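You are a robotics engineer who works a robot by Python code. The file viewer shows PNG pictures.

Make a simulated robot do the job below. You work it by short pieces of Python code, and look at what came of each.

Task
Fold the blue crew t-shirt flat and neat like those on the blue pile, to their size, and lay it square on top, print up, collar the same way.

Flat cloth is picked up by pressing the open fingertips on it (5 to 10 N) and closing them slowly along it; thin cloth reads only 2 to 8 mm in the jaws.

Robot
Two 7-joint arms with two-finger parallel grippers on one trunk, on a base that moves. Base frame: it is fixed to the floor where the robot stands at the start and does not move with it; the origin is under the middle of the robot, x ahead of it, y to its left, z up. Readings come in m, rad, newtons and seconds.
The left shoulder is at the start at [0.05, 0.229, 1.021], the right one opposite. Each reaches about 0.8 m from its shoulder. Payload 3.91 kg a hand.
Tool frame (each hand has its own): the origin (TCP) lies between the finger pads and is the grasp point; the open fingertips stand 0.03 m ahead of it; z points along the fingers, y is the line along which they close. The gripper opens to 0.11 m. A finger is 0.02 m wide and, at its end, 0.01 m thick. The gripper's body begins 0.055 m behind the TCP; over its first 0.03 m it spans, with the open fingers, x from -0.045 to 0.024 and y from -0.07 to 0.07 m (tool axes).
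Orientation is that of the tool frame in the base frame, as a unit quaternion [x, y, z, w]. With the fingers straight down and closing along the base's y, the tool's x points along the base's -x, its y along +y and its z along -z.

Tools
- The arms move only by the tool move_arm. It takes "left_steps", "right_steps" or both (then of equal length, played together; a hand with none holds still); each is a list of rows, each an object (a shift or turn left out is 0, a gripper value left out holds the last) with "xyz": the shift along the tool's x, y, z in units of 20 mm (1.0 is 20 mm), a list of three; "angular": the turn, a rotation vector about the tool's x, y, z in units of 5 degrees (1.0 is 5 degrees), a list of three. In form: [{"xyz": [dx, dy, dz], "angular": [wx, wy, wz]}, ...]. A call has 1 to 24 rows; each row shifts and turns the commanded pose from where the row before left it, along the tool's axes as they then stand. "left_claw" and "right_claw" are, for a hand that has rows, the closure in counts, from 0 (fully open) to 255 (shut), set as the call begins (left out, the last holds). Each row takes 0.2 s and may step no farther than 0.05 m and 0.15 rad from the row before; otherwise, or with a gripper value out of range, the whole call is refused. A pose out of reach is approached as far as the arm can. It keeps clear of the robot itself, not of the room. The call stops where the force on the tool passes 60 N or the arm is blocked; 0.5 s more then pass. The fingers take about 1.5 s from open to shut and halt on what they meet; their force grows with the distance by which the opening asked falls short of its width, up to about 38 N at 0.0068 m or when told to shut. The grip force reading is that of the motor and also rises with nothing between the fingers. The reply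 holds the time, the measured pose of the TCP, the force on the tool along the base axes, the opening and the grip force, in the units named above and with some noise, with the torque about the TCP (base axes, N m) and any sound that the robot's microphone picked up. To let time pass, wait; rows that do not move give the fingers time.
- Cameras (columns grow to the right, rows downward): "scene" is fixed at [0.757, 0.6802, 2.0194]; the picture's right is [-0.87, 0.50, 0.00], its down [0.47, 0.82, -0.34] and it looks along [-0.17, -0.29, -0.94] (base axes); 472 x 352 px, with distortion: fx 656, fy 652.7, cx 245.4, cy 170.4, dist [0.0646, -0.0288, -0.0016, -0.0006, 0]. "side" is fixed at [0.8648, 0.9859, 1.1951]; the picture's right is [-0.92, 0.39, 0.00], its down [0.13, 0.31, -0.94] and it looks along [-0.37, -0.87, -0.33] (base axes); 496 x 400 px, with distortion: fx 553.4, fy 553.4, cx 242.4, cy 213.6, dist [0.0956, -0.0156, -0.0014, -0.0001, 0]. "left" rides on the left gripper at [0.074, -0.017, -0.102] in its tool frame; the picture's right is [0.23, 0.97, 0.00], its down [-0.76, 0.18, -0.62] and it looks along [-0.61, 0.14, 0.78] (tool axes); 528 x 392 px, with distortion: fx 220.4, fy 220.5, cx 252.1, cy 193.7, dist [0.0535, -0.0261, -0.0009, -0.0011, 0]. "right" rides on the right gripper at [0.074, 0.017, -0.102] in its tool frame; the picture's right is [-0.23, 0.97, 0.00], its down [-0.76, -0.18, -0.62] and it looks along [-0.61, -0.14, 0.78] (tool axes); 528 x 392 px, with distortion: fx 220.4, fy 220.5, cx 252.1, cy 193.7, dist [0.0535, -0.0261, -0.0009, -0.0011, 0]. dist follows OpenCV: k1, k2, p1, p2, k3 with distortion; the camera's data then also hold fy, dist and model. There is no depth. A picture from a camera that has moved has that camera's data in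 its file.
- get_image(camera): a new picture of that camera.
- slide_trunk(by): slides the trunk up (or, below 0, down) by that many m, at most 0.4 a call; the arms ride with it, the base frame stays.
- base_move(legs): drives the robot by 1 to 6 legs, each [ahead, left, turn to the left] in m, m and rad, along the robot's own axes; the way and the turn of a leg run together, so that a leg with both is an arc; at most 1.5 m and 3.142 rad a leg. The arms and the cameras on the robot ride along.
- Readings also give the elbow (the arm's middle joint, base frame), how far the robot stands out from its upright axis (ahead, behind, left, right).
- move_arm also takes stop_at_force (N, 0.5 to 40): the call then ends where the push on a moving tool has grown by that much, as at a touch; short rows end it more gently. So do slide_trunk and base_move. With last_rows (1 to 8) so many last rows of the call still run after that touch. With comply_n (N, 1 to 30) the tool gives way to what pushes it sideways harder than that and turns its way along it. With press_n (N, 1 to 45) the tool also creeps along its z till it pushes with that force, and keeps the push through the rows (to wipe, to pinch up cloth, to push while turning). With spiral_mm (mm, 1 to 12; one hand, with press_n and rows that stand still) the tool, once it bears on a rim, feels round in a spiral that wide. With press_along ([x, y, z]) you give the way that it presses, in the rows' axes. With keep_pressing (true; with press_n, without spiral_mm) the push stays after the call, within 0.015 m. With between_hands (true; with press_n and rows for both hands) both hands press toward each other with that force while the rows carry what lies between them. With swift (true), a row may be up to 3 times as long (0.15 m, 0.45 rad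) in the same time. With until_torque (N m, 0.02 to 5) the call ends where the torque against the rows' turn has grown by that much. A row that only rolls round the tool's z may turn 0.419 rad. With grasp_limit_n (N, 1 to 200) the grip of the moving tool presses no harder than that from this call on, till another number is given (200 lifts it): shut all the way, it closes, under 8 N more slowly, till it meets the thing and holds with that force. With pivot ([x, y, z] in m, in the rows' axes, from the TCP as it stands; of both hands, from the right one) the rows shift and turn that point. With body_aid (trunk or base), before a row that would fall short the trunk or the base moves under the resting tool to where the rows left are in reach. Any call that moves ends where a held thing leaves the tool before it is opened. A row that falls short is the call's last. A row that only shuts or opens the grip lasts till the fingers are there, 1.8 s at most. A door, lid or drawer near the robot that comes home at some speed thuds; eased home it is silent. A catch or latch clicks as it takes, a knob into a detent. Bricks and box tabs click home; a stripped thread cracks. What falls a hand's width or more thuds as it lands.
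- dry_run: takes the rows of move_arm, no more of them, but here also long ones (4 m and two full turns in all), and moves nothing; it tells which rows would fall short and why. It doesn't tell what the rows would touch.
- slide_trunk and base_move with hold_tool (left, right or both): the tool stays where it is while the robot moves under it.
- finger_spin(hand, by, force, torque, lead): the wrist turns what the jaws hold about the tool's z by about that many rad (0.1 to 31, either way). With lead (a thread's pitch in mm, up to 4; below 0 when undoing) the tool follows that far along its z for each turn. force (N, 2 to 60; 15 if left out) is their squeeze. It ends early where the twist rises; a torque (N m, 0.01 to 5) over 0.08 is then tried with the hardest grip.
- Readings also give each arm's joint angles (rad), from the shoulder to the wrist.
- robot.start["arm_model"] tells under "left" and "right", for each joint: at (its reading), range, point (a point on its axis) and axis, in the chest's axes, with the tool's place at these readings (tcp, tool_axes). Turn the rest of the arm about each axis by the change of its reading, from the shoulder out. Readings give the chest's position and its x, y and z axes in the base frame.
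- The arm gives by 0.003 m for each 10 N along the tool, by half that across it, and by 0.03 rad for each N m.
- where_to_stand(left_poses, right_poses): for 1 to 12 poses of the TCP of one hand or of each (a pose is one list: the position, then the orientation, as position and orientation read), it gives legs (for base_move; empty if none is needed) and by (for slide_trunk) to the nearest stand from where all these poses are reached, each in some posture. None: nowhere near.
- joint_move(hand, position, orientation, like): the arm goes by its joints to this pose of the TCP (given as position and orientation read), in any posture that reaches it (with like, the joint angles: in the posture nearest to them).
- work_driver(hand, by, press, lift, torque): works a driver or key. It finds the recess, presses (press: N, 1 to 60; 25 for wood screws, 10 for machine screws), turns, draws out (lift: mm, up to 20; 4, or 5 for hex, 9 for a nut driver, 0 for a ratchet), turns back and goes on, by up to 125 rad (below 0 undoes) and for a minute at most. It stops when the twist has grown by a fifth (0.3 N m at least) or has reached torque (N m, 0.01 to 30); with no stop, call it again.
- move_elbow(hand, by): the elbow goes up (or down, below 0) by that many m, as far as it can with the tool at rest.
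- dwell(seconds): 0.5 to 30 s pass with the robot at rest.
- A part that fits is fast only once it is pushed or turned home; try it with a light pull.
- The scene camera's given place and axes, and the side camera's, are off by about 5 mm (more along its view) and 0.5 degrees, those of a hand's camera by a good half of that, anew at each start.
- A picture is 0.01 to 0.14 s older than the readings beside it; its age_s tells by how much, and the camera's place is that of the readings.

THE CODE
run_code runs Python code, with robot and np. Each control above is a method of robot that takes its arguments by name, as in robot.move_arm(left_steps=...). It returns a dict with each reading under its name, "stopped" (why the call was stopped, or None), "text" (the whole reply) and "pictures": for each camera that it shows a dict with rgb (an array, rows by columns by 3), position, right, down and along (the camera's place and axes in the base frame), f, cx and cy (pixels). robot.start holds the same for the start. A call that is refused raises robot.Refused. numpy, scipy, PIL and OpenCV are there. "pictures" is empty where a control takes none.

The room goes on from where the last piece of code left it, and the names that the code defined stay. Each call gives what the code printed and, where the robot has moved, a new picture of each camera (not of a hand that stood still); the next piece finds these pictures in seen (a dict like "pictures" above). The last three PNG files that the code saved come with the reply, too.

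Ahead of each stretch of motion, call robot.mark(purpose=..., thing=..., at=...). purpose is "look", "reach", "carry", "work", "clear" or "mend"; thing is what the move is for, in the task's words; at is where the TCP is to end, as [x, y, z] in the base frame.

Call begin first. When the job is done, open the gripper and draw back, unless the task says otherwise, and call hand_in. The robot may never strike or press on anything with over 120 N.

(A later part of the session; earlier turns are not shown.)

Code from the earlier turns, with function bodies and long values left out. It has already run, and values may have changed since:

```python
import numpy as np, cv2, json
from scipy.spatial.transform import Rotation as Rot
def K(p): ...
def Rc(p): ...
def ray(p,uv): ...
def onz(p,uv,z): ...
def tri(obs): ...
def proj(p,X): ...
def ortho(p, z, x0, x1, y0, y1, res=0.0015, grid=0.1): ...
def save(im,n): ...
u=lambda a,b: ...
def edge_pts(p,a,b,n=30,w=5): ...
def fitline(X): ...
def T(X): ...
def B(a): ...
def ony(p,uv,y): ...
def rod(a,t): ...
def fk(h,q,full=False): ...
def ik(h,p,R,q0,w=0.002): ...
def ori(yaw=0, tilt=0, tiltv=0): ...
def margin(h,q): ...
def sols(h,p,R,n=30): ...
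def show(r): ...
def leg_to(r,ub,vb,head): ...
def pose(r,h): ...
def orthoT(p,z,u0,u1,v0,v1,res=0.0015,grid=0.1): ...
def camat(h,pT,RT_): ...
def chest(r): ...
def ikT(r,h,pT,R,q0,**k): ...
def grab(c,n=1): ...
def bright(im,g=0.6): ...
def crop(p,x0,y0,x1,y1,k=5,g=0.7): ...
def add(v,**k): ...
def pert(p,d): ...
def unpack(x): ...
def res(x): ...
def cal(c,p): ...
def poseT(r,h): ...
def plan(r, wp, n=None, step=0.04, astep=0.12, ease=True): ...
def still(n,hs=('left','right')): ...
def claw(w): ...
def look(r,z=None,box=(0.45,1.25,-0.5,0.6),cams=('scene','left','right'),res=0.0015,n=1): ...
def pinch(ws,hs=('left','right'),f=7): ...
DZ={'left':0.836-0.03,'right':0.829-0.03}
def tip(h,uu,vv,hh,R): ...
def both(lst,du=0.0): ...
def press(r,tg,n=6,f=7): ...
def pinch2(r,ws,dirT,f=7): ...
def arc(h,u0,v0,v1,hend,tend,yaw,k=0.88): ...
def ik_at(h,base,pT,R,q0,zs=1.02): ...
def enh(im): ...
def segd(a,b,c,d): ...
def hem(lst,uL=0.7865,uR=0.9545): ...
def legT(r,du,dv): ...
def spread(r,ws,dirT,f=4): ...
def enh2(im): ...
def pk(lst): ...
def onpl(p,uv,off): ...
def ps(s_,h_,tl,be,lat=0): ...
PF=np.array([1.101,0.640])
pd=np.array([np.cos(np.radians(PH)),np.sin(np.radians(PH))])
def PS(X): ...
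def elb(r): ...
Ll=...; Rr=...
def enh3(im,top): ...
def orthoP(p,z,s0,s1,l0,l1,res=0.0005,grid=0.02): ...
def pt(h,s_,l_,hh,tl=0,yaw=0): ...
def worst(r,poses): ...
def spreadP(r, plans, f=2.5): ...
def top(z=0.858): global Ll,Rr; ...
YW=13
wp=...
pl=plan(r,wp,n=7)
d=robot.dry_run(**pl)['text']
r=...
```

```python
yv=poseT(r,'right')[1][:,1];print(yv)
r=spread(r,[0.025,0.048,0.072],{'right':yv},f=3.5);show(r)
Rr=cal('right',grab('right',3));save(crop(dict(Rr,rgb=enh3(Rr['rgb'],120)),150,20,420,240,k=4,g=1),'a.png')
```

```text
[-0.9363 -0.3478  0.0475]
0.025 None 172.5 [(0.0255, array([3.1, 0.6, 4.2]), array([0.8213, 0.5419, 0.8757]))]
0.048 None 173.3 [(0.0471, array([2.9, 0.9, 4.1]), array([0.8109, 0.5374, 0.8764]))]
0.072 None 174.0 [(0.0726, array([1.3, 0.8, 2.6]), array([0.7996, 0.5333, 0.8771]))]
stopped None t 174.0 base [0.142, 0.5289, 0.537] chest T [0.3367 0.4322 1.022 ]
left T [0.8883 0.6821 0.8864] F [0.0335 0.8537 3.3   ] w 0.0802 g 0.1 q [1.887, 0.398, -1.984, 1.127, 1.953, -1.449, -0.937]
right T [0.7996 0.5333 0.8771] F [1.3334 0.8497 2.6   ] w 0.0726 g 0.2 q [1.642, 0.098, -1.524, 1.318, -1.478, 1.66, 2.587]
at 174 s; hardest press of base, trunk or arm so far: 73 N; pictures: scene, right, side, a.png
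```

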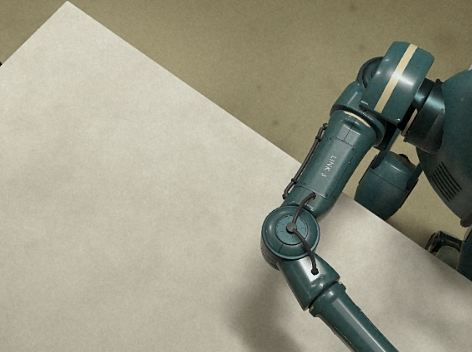

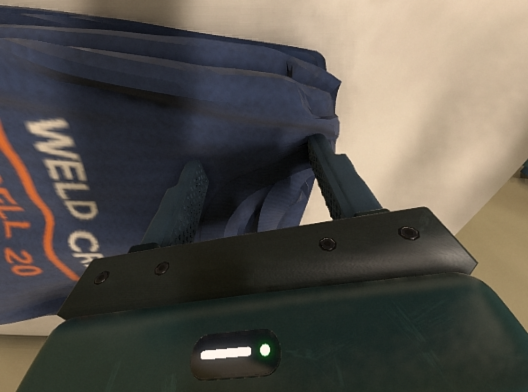

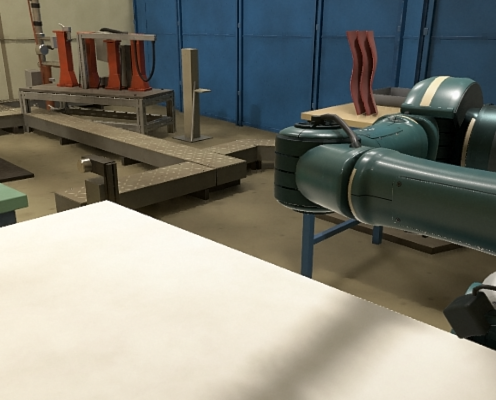

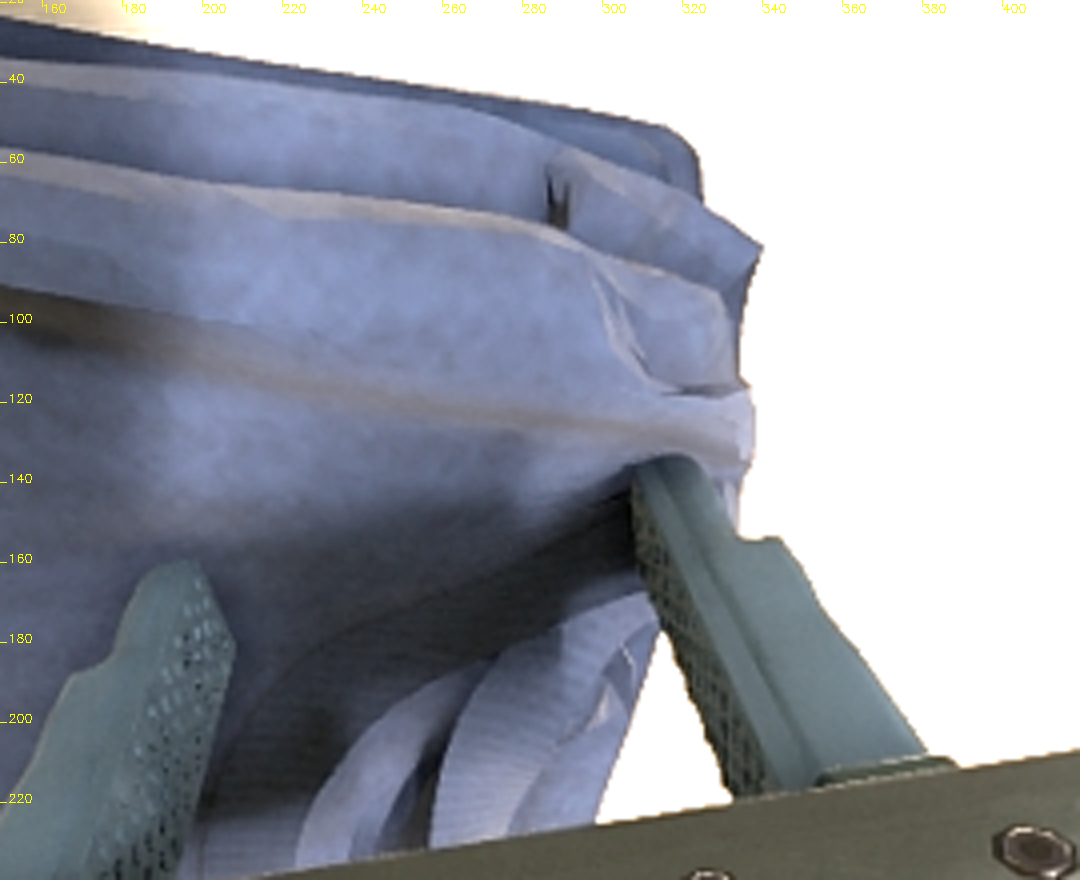

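```python
robot.mark(purpose='clear',thing='collar of the folded t-shirt',at=B([0.88,0.53,1.02]).tolist())
p,R=poseT(r,'right');t=PS(p+0.03*R[:,2])
wp={'right':[pt('right',t[0],t[1],0.085,-2,YW),pt('right',-0.225,-0.085,0.19,5,0)]}
pl=plan(r,wp,n=6);d=robot.dry_run(**pl)['text'];print(d)
if d.startswith('every'):
    r=robot.move_arm(**pl,right_claw=0);show(r)
    Rr=cal('right',grab('right',4))
    save(crop(dict(Rr,rgb=bright(Rr['rgb'],0.7)),50,0,430,250,k=3,g=1),'a.png')
    save(orthoP(dict(Rr,rgb=bright(Rr['rgb'],0.65)),0.858,-0.42,0.06,-0.2,0.2,0.0006,0.05),'c.png')
```

```text
every row is in reach
stopped None t 175.7 base [0.1421, 0.5289, 0.537] chest T [0.3368 0.4322 1.022 ]
left T [0.8884 0.682  0.8864] F [0.31   0.7375 2.9   ] w 0.0802 g 0.1 q [1.887, 0.398, -1.984, 1.127, 1.953, -1.449, -0.935]
right T [0.8855 0.5274 1.0173] F [0.2619 0.1069 0.    ] w 0.1098 g 0.0 q [1.887, -0.058, -1.466, 0.78, -1.47, 1.803, 2.44]
at 176 s; hardest press of base, trunk or arm so far: 73 N; pictures: scene, right, side, a.png, c.png
```

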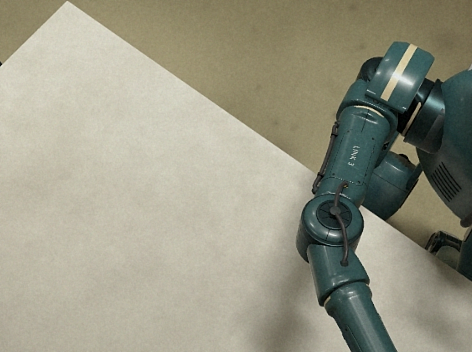

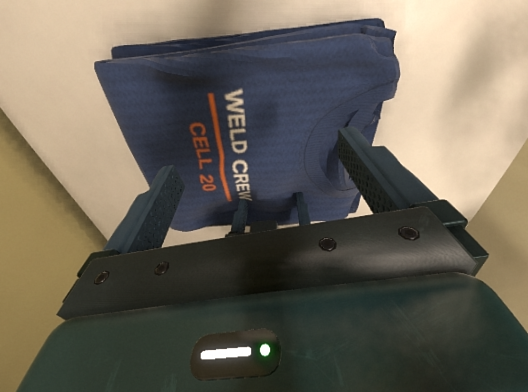

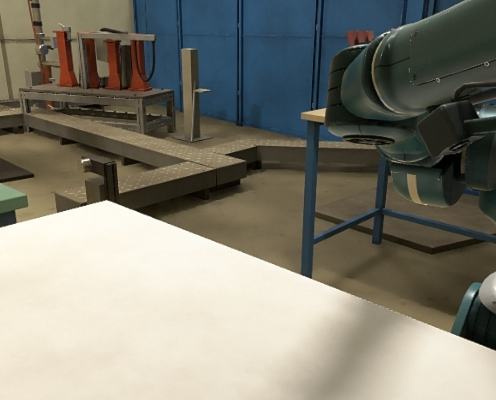

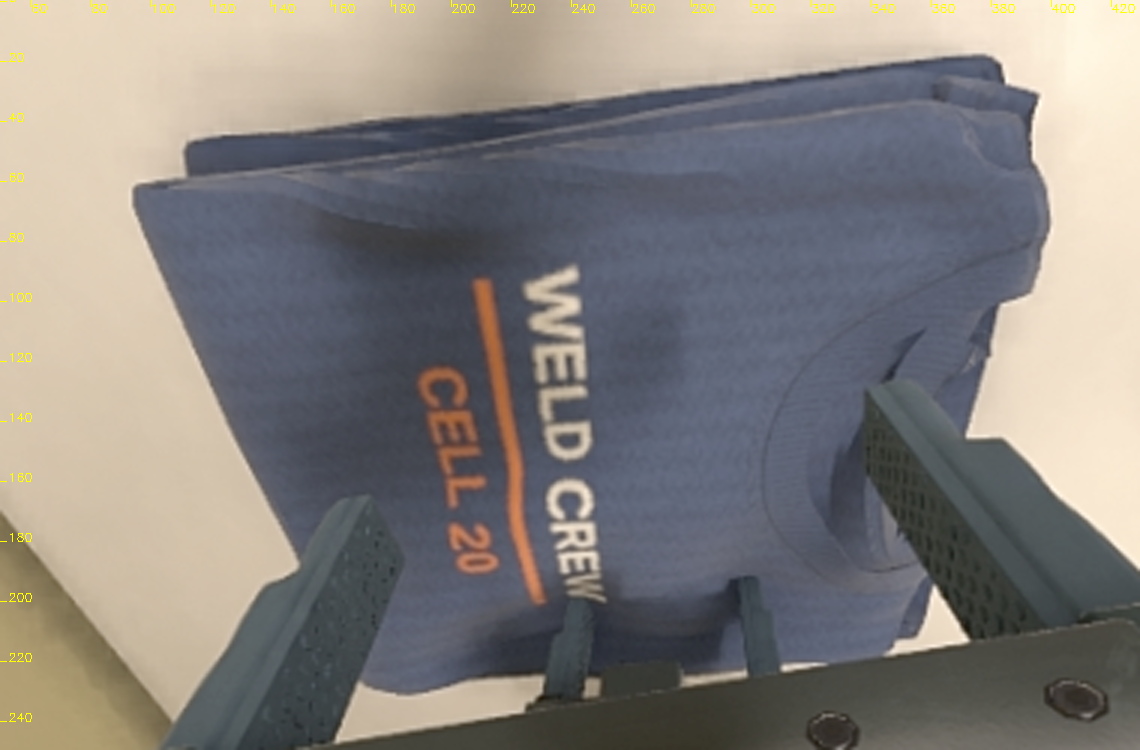

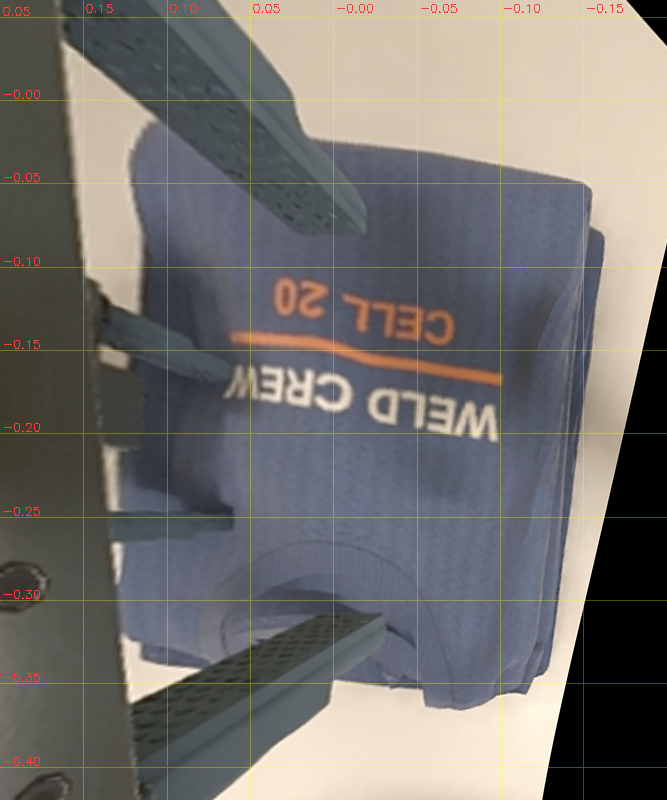

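```python
robot.mark(purpose='mend',thing='blue pile',at=B([0.925,0.54,0.878]).tolist())
pl=plan(r,{'right':[pt('right',-0.218,-0.082,0.10,1),pt('right',-0.216,-0.082,0.056,0)]},n=6)
r=robot.move_arm(**pl,right_claw=claw(0.08))
r=robot.move_arm(**still(8),press_n=8);show(r)
A0={h:poseT(r,h) for h in('left','right')}
cen=np.r_[PF+pd*(-0.198)+np.array([-pd[1],pd[0]])*(-0.012),0];tr=np.r_[pd*0.024+np.array([-pd[1],pd[0]])*0.012,0]
def back(f):
    Rz=Rot.from_euler('z',6.3*f,degrees=True).as_matrix();o={}
    for h,(p,R) in A0.items():
        q=cen+Rz@(p-cen)+tr*f;q[2]=poseT(r,h)[0][2];o[h]=[(q,Rz@R)]
    return o
print(robot.dry_run(**plan(r,back(1),n=6))['text'])
L_a=cal('left',grab('left',6));R_a=cal('right',grab('right',3))
r=robot.move_arm(**plan(r,back(0.4),n=4),press_n=8);show(r)
L_b=cal('left',grab('left',6));R_b=cal('right',grab('right',3))
save(np.vstack([np.hstack([bright(a['rgb'][:300],0.5),bright(b['rgb'][:300],0.7)]) for a,b in((L_a,R_a),(L_b,R_b))]),'a.png')
```

```text
stopped None t 179.1 base [0.1421, 0.5289, 0.537] chest T [0.3362 0.4321 1.022 ]
left T [0.8887 0.6821 0.8844] F [-0.9272  1.1491  8.1   ] w 0.0802 g 0.0 q [1.881, 0.401, -1.983, 1.131, 1.946, -1.438, -0.932]
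right T [0.8964 0.5313 0.8743] F [1.3241 0.3112 7.1   ] w 0.0802 g 0.0 q [1.642, -0.038, -1.555, 0.82, -1.525, 1.625, 2.45]
every row is in reach
stopped None t 180.3 base [0.1421, 0.5289, 0.537] chest T [0.3359 0.4318 1.022 ]
left T [0.8927 0.6851 0.8844] F [-1.8131 -1.7328  7.4   ] w 0.0802 g 0.2 q [1.871, 0.393, -1.979, 1.093, 1.953, -1.449, -0.923]
right T [0.9072 0.5363 0.8736] F [-3.5741 -1.5349  7.3   ] w 0.0798 g 0.1 q [1.642, -0.112, -1.557, 0.668, -1.524, 1.635, 2.335]
at 180 s; hardest press of base, trunk or arm so far: 73 N; pictures: scene, right, left, side, a.png
```

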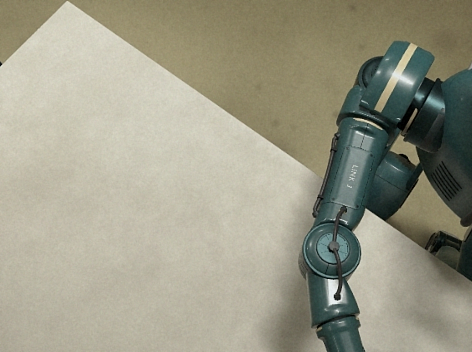

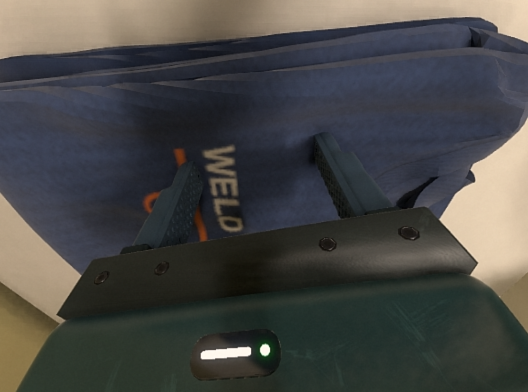

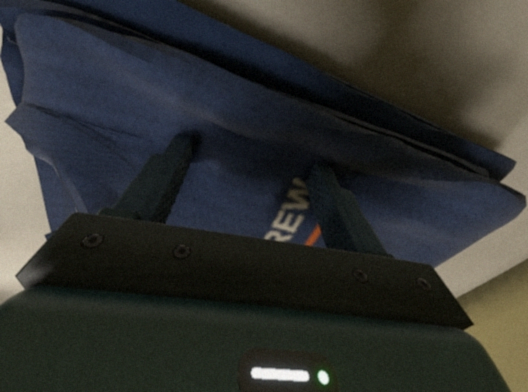

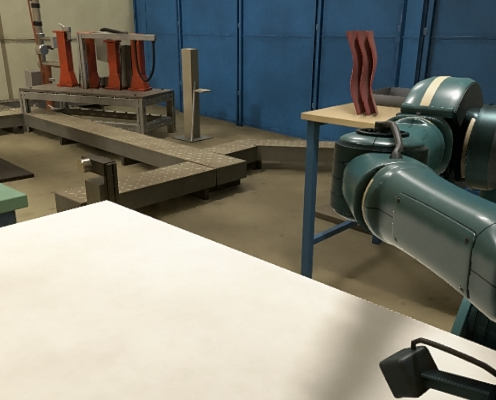

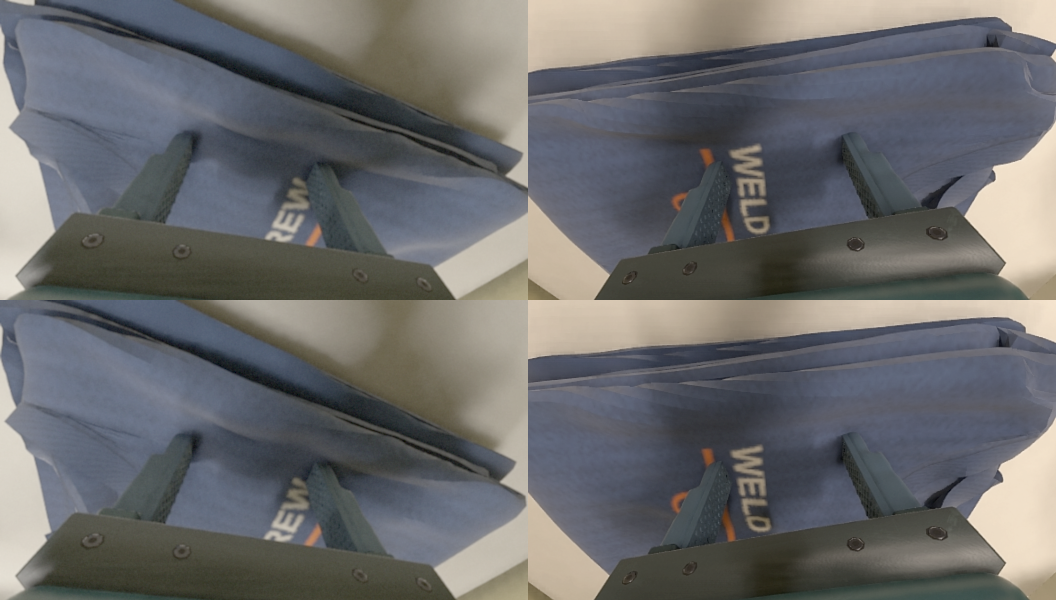

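```python
ims=[]
for Lx,Rx in((L_a,R_a),(L_b,R_b)):
    ims.append(np.hstack([orthoP(dict(Lx,rgb=bright(Lx['rgb'],0.5)),0.828,-0.42,0.04,0.02,0.18,0.0006,0.02),orthoP(dict(Rx,rgb=bright(Rx['rgb'],0.65)),0.815,-0.42,0.04,-0.18,-0.02,0.0006,0.02)]))
save(np.hstack(ims),'c.png')
```

```text
at 180 s; hardest press of base, trunk or arm so far: 73 N; pictures: c.png
```

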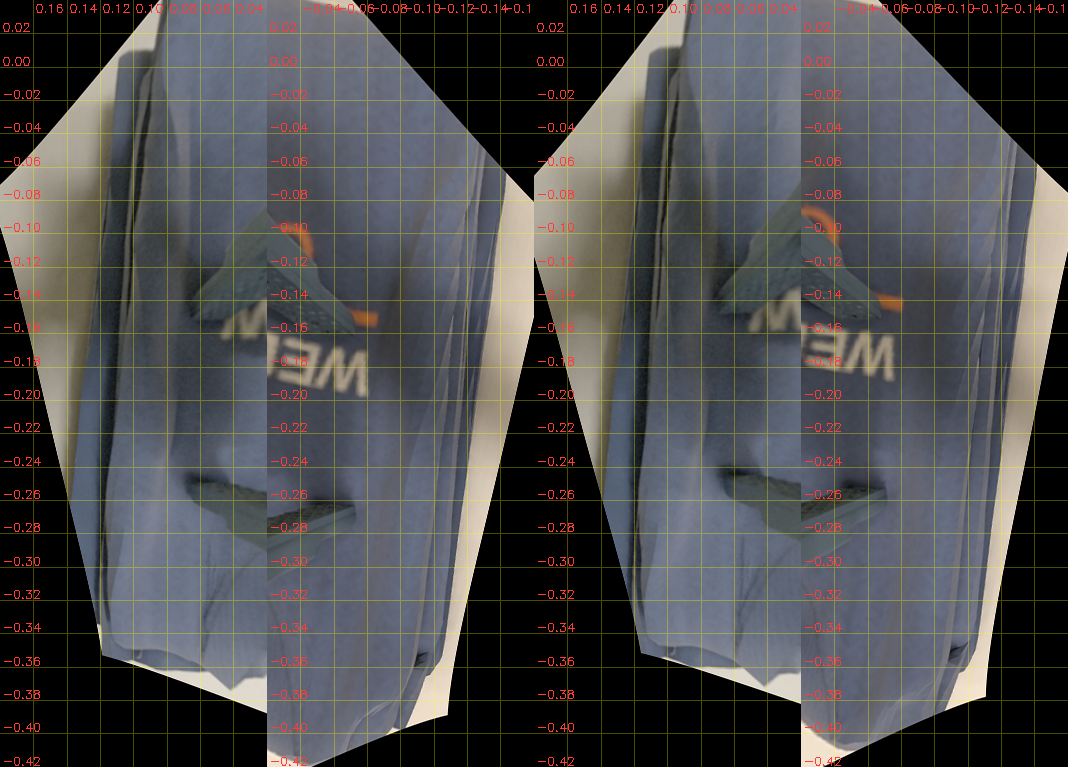

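```python
robot.mark(purpose='clear',thing='folded t-shirt',at=B([0.87,0.53,1.06]).tolist())
tl_={h:PS(poseT(r,h)[0]) for h in('left','right')}
wp={'left':[pt('left',tl_['left'][0],tl_['left'][1],0.09,0,2),pt('left',-0.235,0.085,0.235,8,-3)],'right':[pt('right',tl_['right'][0],tl_['right'][1],0.09,0,2),pt('right',-0.235,-0.10,0.235,8,-3)]}
print(worst(r,wp['left']))
pl=plan(r,wp,n=8);d=robot.dry_run(**pl)['text'];print(d)
if d.startswith('every'):
    for k in pl: pass
    r=robot.move_arm(**{k:v[:3] for k,v in pl.items()})
    r=robot.move_arm(**plan(r,{h:w[1:] for h,w in wp.items()},n=5),left_claw=0,right_claw=0);show(r);elb(r);top()
```

```text
0.831
every row is in reach
stopped None t 182.8 base [0.1421, 0.5289, 0.537] chest T [0.3372 0.4323 1.0218]
left T [0.8528 0.6936 1.07  ] F [0.2084 0.2378 0.    ] w 0.1098 g 0.1 q [2.196, 0.48, -1.864, 1.182, 1.993, -1.677, -0.976]
right T [0.8772 0.5105 1.0638] F [ 0.7616  0.0053 -0.2   ] w 0.1098 g 0.2 q [1.972, 0.002, -1.449, 0.859, -1.454, 1.838, 2.525]
elbows [0.568  0.8244 1.183 ] [0.6979 0.2719 1.145 ]
at 183 s; hardest press of base, trunk or arm so far: 73 N; pictures: scene, right, left, side, a.png, c.png
```

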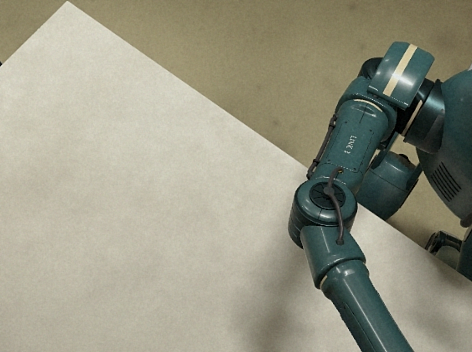

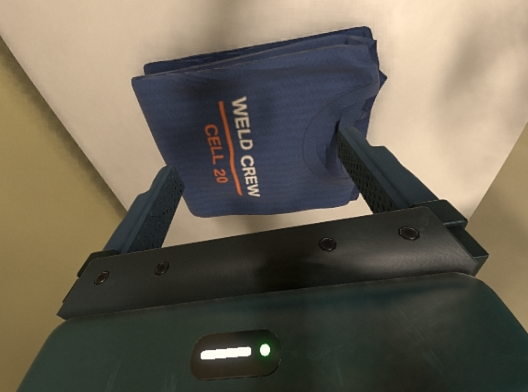

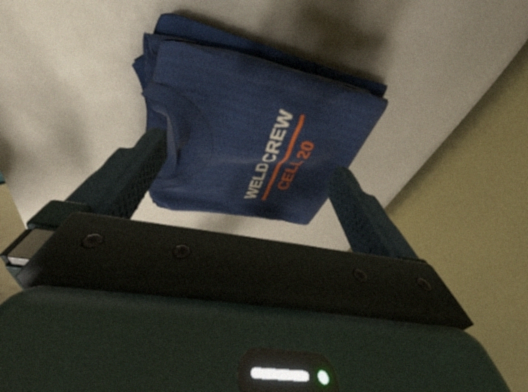

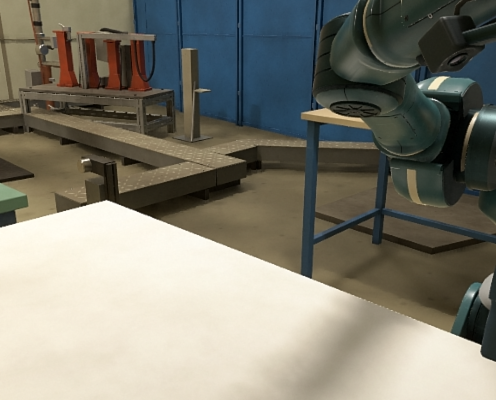

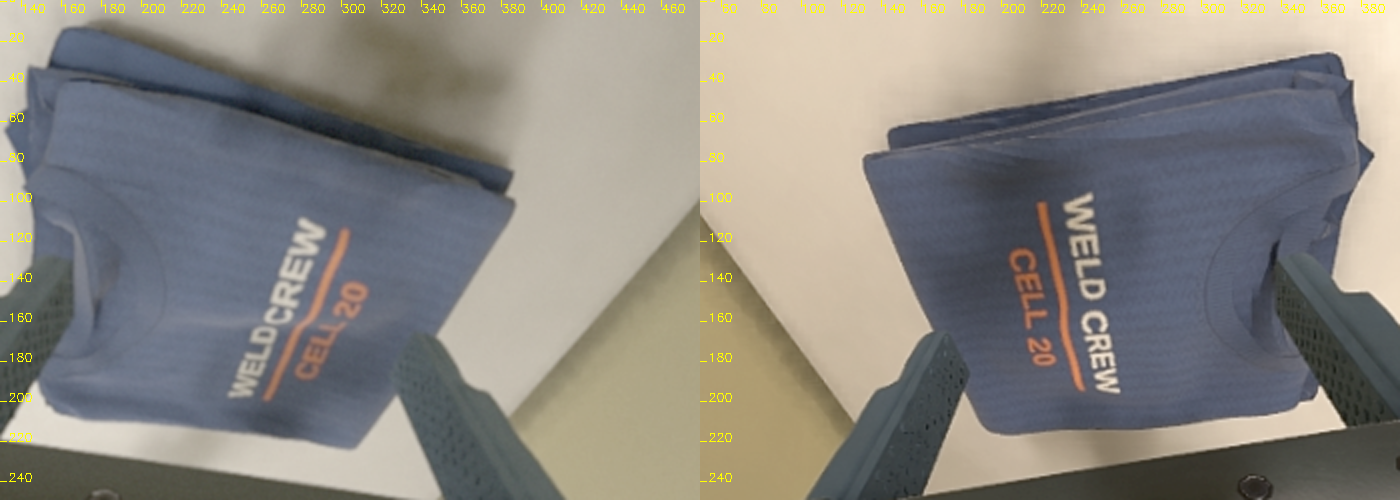

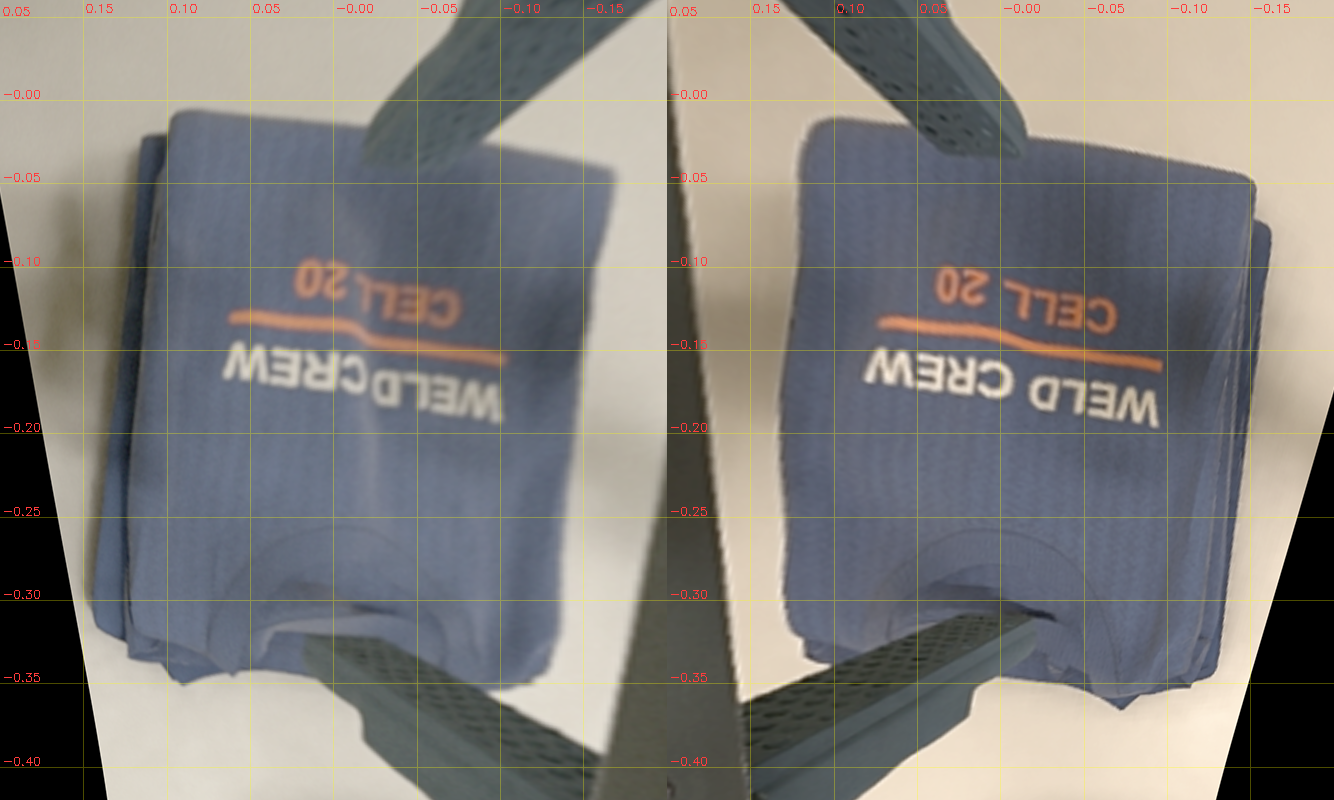

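```python
Q={}
for n,o in[('farL',[(Ll,(386,100)),(Rr,(193,215))]),('farR',[(Ll,(307,223)),(Rr,(131.5,78))]),('shL',[(Ll,(158,42)),(Rr,(348,203))]),('shR',[(Ll,(157,205)),(Rr,(366,47))]),('barL',[(Ll,(301.5,114.5)),(Rr,(240,194))]),('barR',[(Ll,(263,199.5)),(Rr,(221,101))]),('neck',[(Ll,(211.5,148)),(Rr,(302.5,146))]),('tipR',[(Ll,(150,172)),(Rr,(376,90))])]:
    X_,e=tri(o);Q[n]=PS(T(X_));print(n,Q[n],np.round(e,4))
tipL=PS(T(onz(Ll,(143.5,97),0.857)));print('tipL',tipL)
far=(Q['farL']+Q['farR'])/2;near=(tipL+Q['tipR'])/2
print('length',np.linalg.norm((far-near)[:2]),'width far',np.linalg.norm(Q['farL']-Q['farR']),'near',np.linalg.norm(Q['shL']-Q['shR']),'centre',(far+near)/2,'heading',np.degrees(np.arctan2(*(far-near)[1::-1])))
pl_={'farL':PS(T(onz(Ll,(385,86),0.833))),'nearL':PS(T(onz(Ll,(162,14),0.828))),'tipL':PS(T(onz(Ll,(132.5,63),0.825))),'tipR':PS(T(onz(Rr,(387,77),0.825))),'lowfarR':PS(T(onz(Rr,(144,65),0.815))),'lownearR':PS(T(onz(Rr,(368,26),0.812)))}
print(pl_);d=pl_['farL']-pl_['nearL'];print('pile heading',np.degrees(np.arctan2(d[1],d[0])))
save(np.hstack([crop(dict(Ll,rgb=enh3(Ll['rgb'],100)),120,0,400,240,k=3,g=1),crop(dict(Rr,rgb=enh3(Rr['rgb'],140)),120,0,400,240,k=3,g=1)]),'a.png')
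```

```text
farL [-0.0222  0.0994  0.8706] [0.0004 0.0004]
farR [-0.0533 -0.1532  0.8672] [0.003 0.003]
shL [-0.3201  0.1182  0.8641] [0.0001 0.0001]
shR [-0.3401 -0.1125  0.872 ] [0.0005 0.0005]
barL [-0.1361  0.0647  0.8663] [0.0006 0.0006]
barR [-0.16   -0.0973  0.8636] [0.0026 0.0026]
neck [-0.2584 -0.0045  0.8579] [0.0013 0.0013]
tipR [-0.3529 -0.0596  0.8538] [0.0035 0.0035]
tipL [-0.3436  0.0564  0.857 ]
length 0.31152903556490524 width far 0.2545300178760847 near 0.23170002157962785 centre [-0.193  -0.0143  0.8621] heading -4.658254109675612
{'farL': array([-0.0044,  0.1103,  0.833 ]), 'nearL': array([-0.3196,  0.1408,  0.828 ]), 'tipL': array([-0.3591,  0.0854,  0.825 ]), 'tipR': array([-0.3762, -0.062 ,  0.825 ]), 'lowfarR': array([-0.0502, -0.1603,  0.815 ]), 'lownearR': array([-0.3546, -0.1219,  0.812 ])}
pile heading -5.526959217636981
at 183 s; hardest press of base, trunk or arm so far: 73 N; pictures: a.png
```

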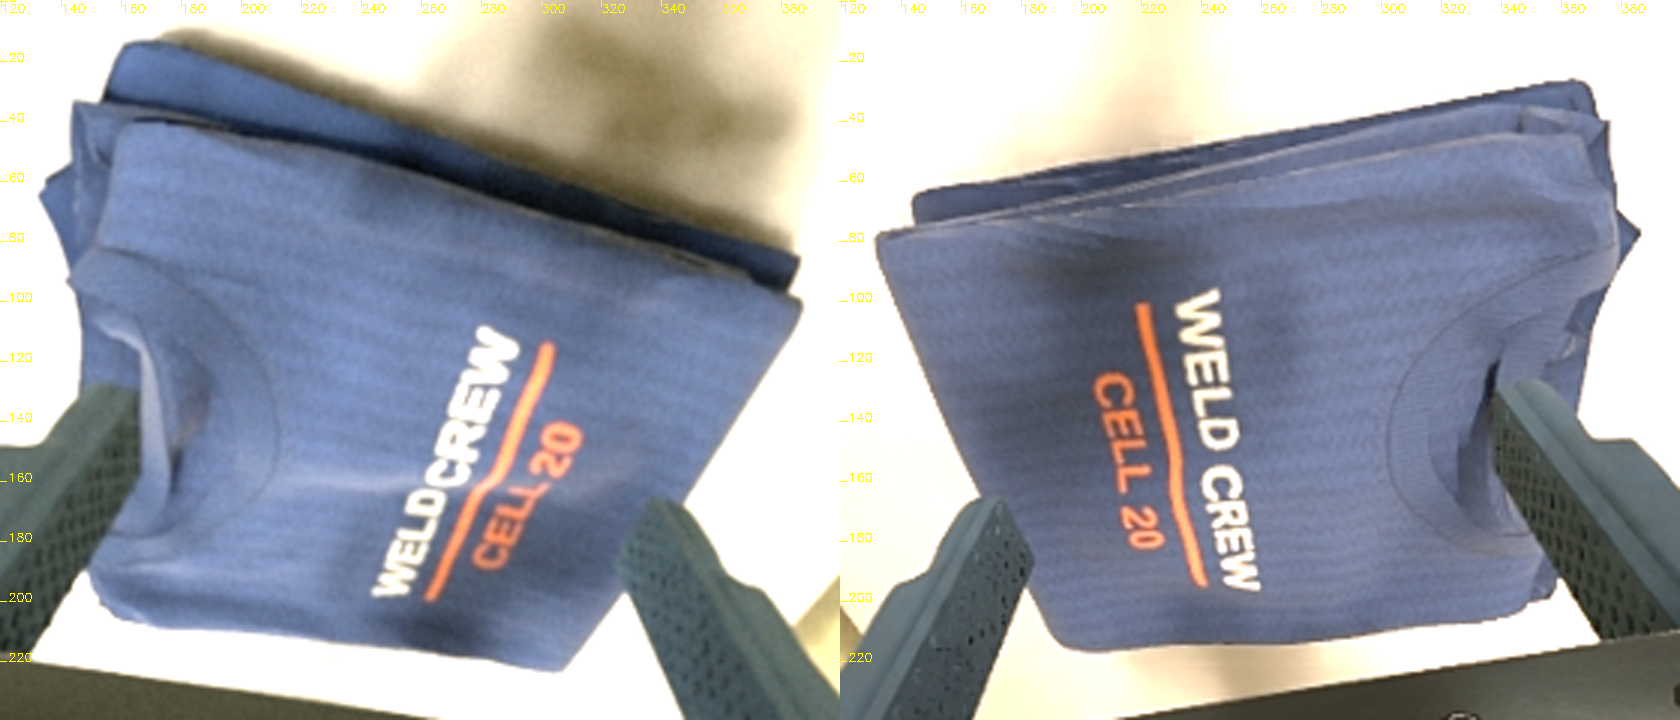

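```python
robot.mark(purpose='work',thing='shoulders of the folded t-shirt',at=B([0.80,0.70,0.878]).tolist())
a0={'left':(-0.278,0.088),'right':(-0.294,-0.083)};a1={'left':(-0.290,0.104),'right':(-0.308,-0.089)}
wp={h:[pt(h,a0[h][0]+0.005,a0[h][1],0.12,4,-5),pt(h,*a0[h],0.054,3,-5)] for h in a0}
print(worst(r,wp['left']+[pt('left',*a1['left'],0.04,3,-5)]))
pl=plan(r,wp,n=8);d=robot.dry_run(**pl)['text'];print(d)
if d.startswith('every'):
    r=robot.move_arm(**pl,left_claw=claw(0.025),right_claw=claw(0.025))
    r=robot.move_arm(**still(10),press_n=2.5);show(r);elb(r)
```

```text
0.899
every row is in reach
stopped None t 187.2 base [0.1421, 0.5289, 0.537] chest T [0.3369 0.4322 1.0225]
left T [0.8128 0.6925 0.8829] F [0.5772 0.0828 2.9   ] w 0.0251 g 0.0 q [1.984, 0.653, -2.002, 1.609, 1.857, -1.354, -0.812]
right T [0.8172 0.5204 0.878 ] F [0.7469 0.2284 1.8   ] w 0.0255 g 0.1 q [1.714, 0.148, -1.623, 1.375, -1.478, 1.553, 2.892]
elbows [0.5659 0.8718 1.1179] [0.7262 0.2307 1.0662]
at 187 s; hardest press of base, trunk or arm so far: 73 N; pictures: scene, right, left, side
```

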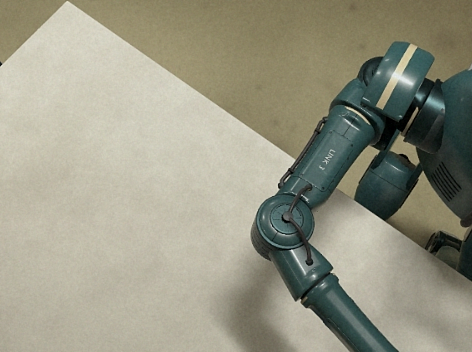

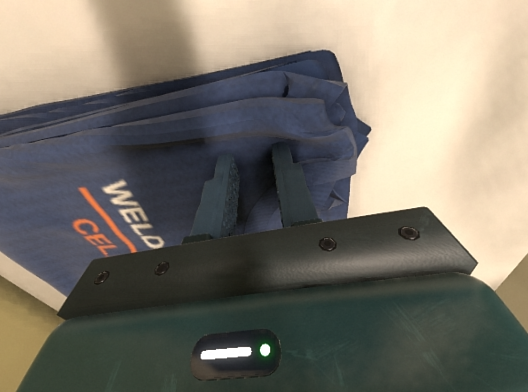

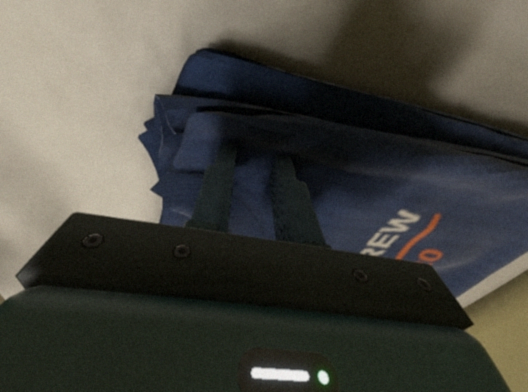

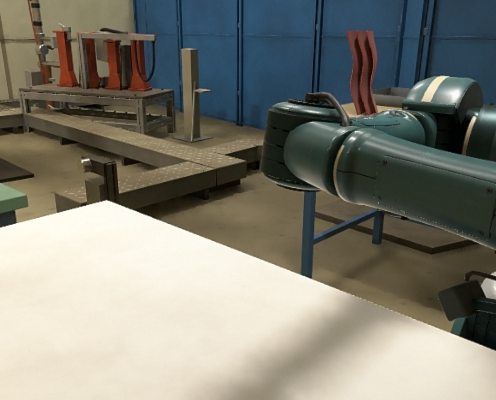

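```python
hh={h:(lambda p,R:(p+0.03*R[:,2])[2]-DZ[h])(*poseT(r,h)) for h in a0}
a1={'left':(-0.290,0.105),'right':(-0.308,-0.091)}
pl=plan(r,{h:[pt(h,*a1[h],hh[h],3,-5)] for h in a0},n=5)
r=robot.move_arm(**pl,press_n=2);show(r);elb(r)
robot.mark(purpose='clear',thing='folded t-shirt',at=B([0.87,0.53,1.06]).tolist())
pl=plan(r,{h:[pt(h,*a1[h],0.085,3,-5)] for h in a0},n=2);r=robot.move_arm(**pl)
pl=plan(r,{'left':[pt('left',-0.265,0.09,0.235,8,-3)],'right':[pt('right',-0.265,-0.10,0.235,8,-3)]},n=5)
r=robot.move_arm(**pl,left_claw=0,right_claw=0);show(r);elb(r);top(0.86)
save(np.hstack([crop(dict(Ll,rgb=enh3(Ll['rgb'],100)),140,0,420,240,k=3,g=1),crop(dict(Rr,rgb=enh3(Rr['rgb'],140)),100,0,380,240,k=3,g=1)]),'a.png')
```

```text
stopped None t 188.7 base [0.1421, 0.5289, 0.537] chest T [0.3371 0.4321 1.0225]
left T [0.799  0.7063 0.8829] F [ 1.8637 -1.7597  2.3   ] w 0.0251 g 0.1 q [2.0, 0.714, -2.007, 1.669, 1.841, -1.365, -0.812]
right T [0.8069 0.5106 0.878 ] F [1.8813 1.3787 1.7   ] w 0.0251 g 0.0 q [1.717, 0.187, -1.621, 1.447, -1.473, 1.555, 2.927]
elbows [0.5524 0.8862 1.1168] [0.7265 0.2187 1.0659]
stopped None t 191.1 base [0.1421, 0.5289, 0.537] chest T [0.3372 0.4323 1.0221]
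left T [0.8234 0.6957 1.0713] F [ 0.0628  0.4075 -0.2   ] w 0.1098 g 0.0 q [2.232, 0.564, -1.854, 1.332, 2.007, -1.681, -0.904]
right T [0.8457 0.5061 1.0647] F [ 0.5384 -0.0094  0.    ] w 0.1094 g 0.1 q [2.042, 0.089, -1.543, 1.072, -1.312, 1.778, 2.656]
elbows [0.5486 0.8455 1.1851] [0.6938 0.2442 1.1629]
at 191 s; hardest press of base, trunk or arm so far: 73 N; pictures: scene, right, left, side, c.png, a.png
```

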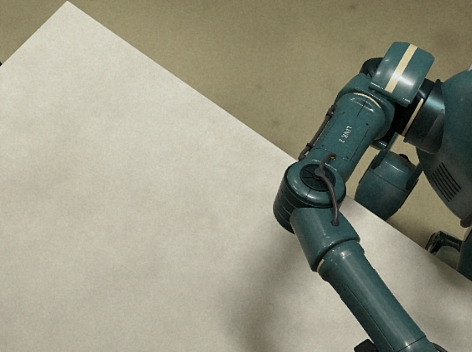

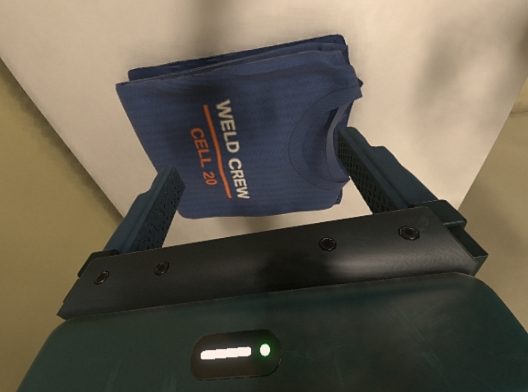

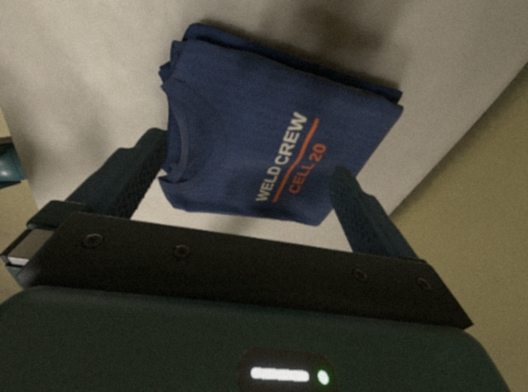

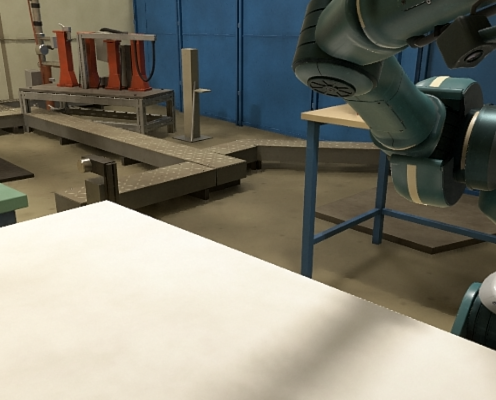

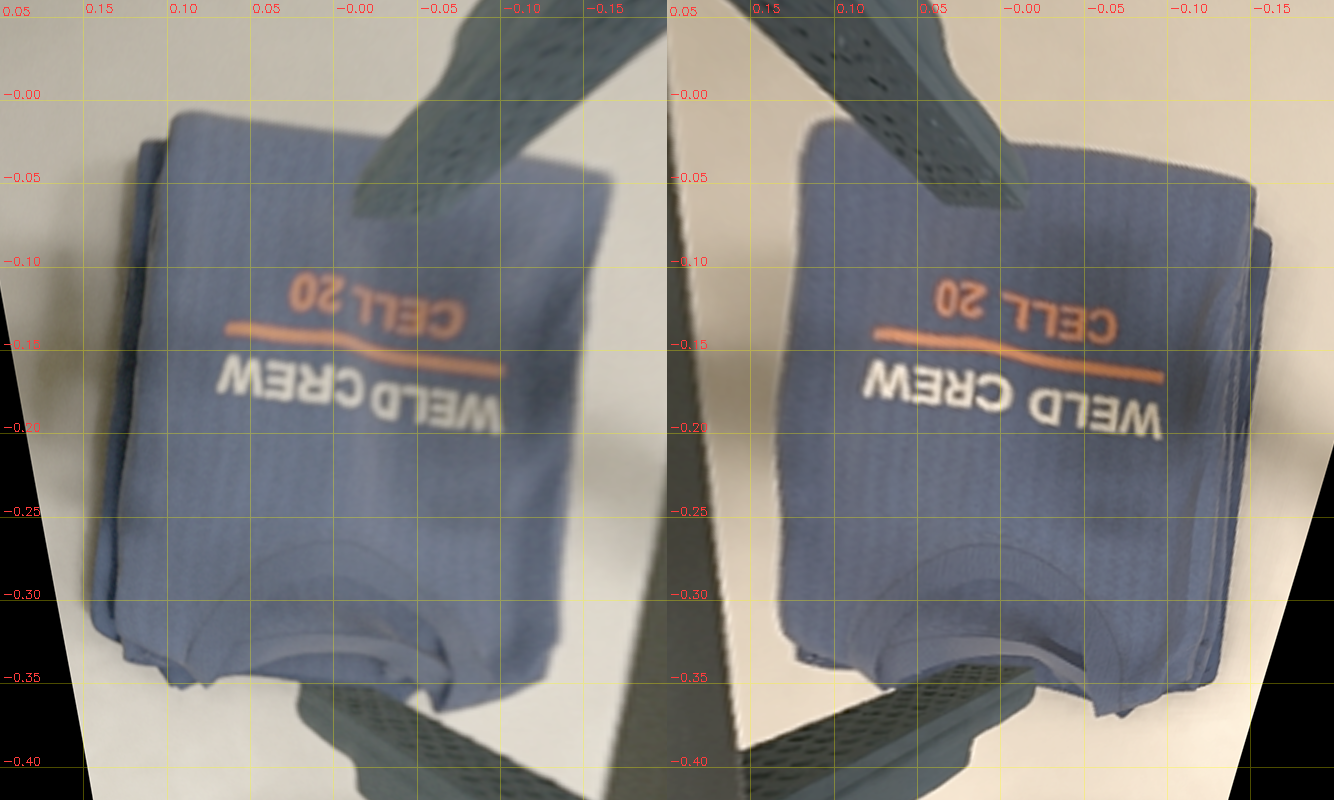

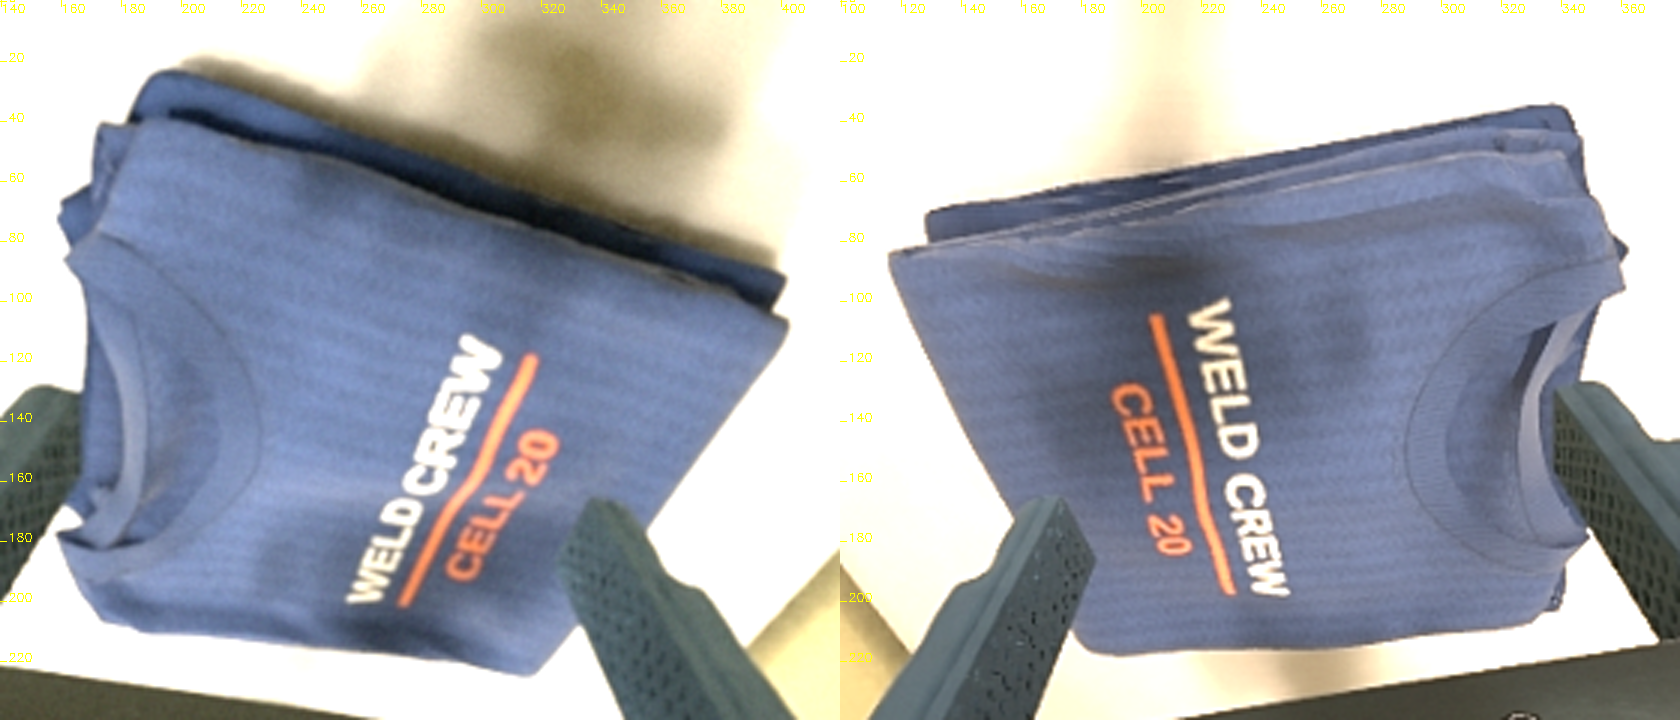

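```python
Q={}
for n,o in[('farL',[(Ll,(402,107)),(Rr,(184,217))]),('farR',[(Ll,(317,224)),(Rr,(116,85))]),('shL',[(Ll,(184,41)),(Rr,(334,206))]),('shR',[(Ll,(174,206)),(Rr,(340,51))]),('tipL',[(Ll,(161,86)),(Rr,(349,179))]),('tipR',[(Ll,(159,177)),(Rr,(361,96))]),('barL',[(Ll,(316.5,117.5)),(Rr,(229,197))]),('barR',[(Ll,(273.5,201.5)),(Rr,(204.5,104.5))])]:
    X_,e=tri(o);Q[n]=PS(T(X_));print(n,Q[n],np.round(e,4))
far=(Q['farL']+Q['farR'])/2;near=(Q['tipL']+Q['tipR'])/2
print('length',np.linalg.norm((far-near)[:2]),'width',np.linalg.norm(Q['farL']-Q['farR']),np.linalg.norm(Q['shL']-Q['shR']),'centre',(far+near)/2,'heading',np.degrees(np.arctan2(*(far-near)[1::-1])))
print({'farL':PS(T(onz(Ll,(401,92),0.833))),'nearL':PS(T(onz(Ll,(191,24),0.828))),'tipL':PS(T(onz(Ll,(159,71),0.825))),'tipR':PS(T(onz(Rr,(362,83),0.825))),'lowfarR':PS(T(onz(Rr,(128,71),0.815)))})
```

```text
farL [-0.0288  0.1     0.8756] [0.0022 0.0022]
farR [-0.0568 -0.1521  0.8677] [0.002 0.002]
shL [-0.3254  0.1274  0.8604] [0.0017 0.0017]
shR [-0.3448 -0.1148  0.8691] [0.0007 0.0007]
tipL [-0.3535  0.0752  0.8541] [0.0007 0.0007]
tipR [-0.3668 -0.0589  0.863 ] [0.0017 0.0017]
barL [-0.1426  0.0682  0.8679] [0.0004 0.0004]
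barR [-0.1662 -0.0984  0.8633] [0.0017 0.0017]
length 0.31918750367143134 width 0.25377316643018033 0.24313142536496596 centre [-0.2015 -0.009   0.8651] heading -6.150881557461273
{'farL': array([-0.0033,  0.1108,  0.833 ]), 'nearL': array([-0.3184,  0.1414,  0.828 ]), 'tipL': array([-0.3591,  0.0849,  0.825 ]), 'tipR': array([-0.3773, -0.0613,  0.825 ]), 'lowfarR': array([-0.0498, -0.1604,  0.815 ])}
at 191 s; hardest press of base, trunk or arm so far: 73 N; pictures: none, as the robot has not moved
```

Request:
hand_in()

```text
Handed in.
```

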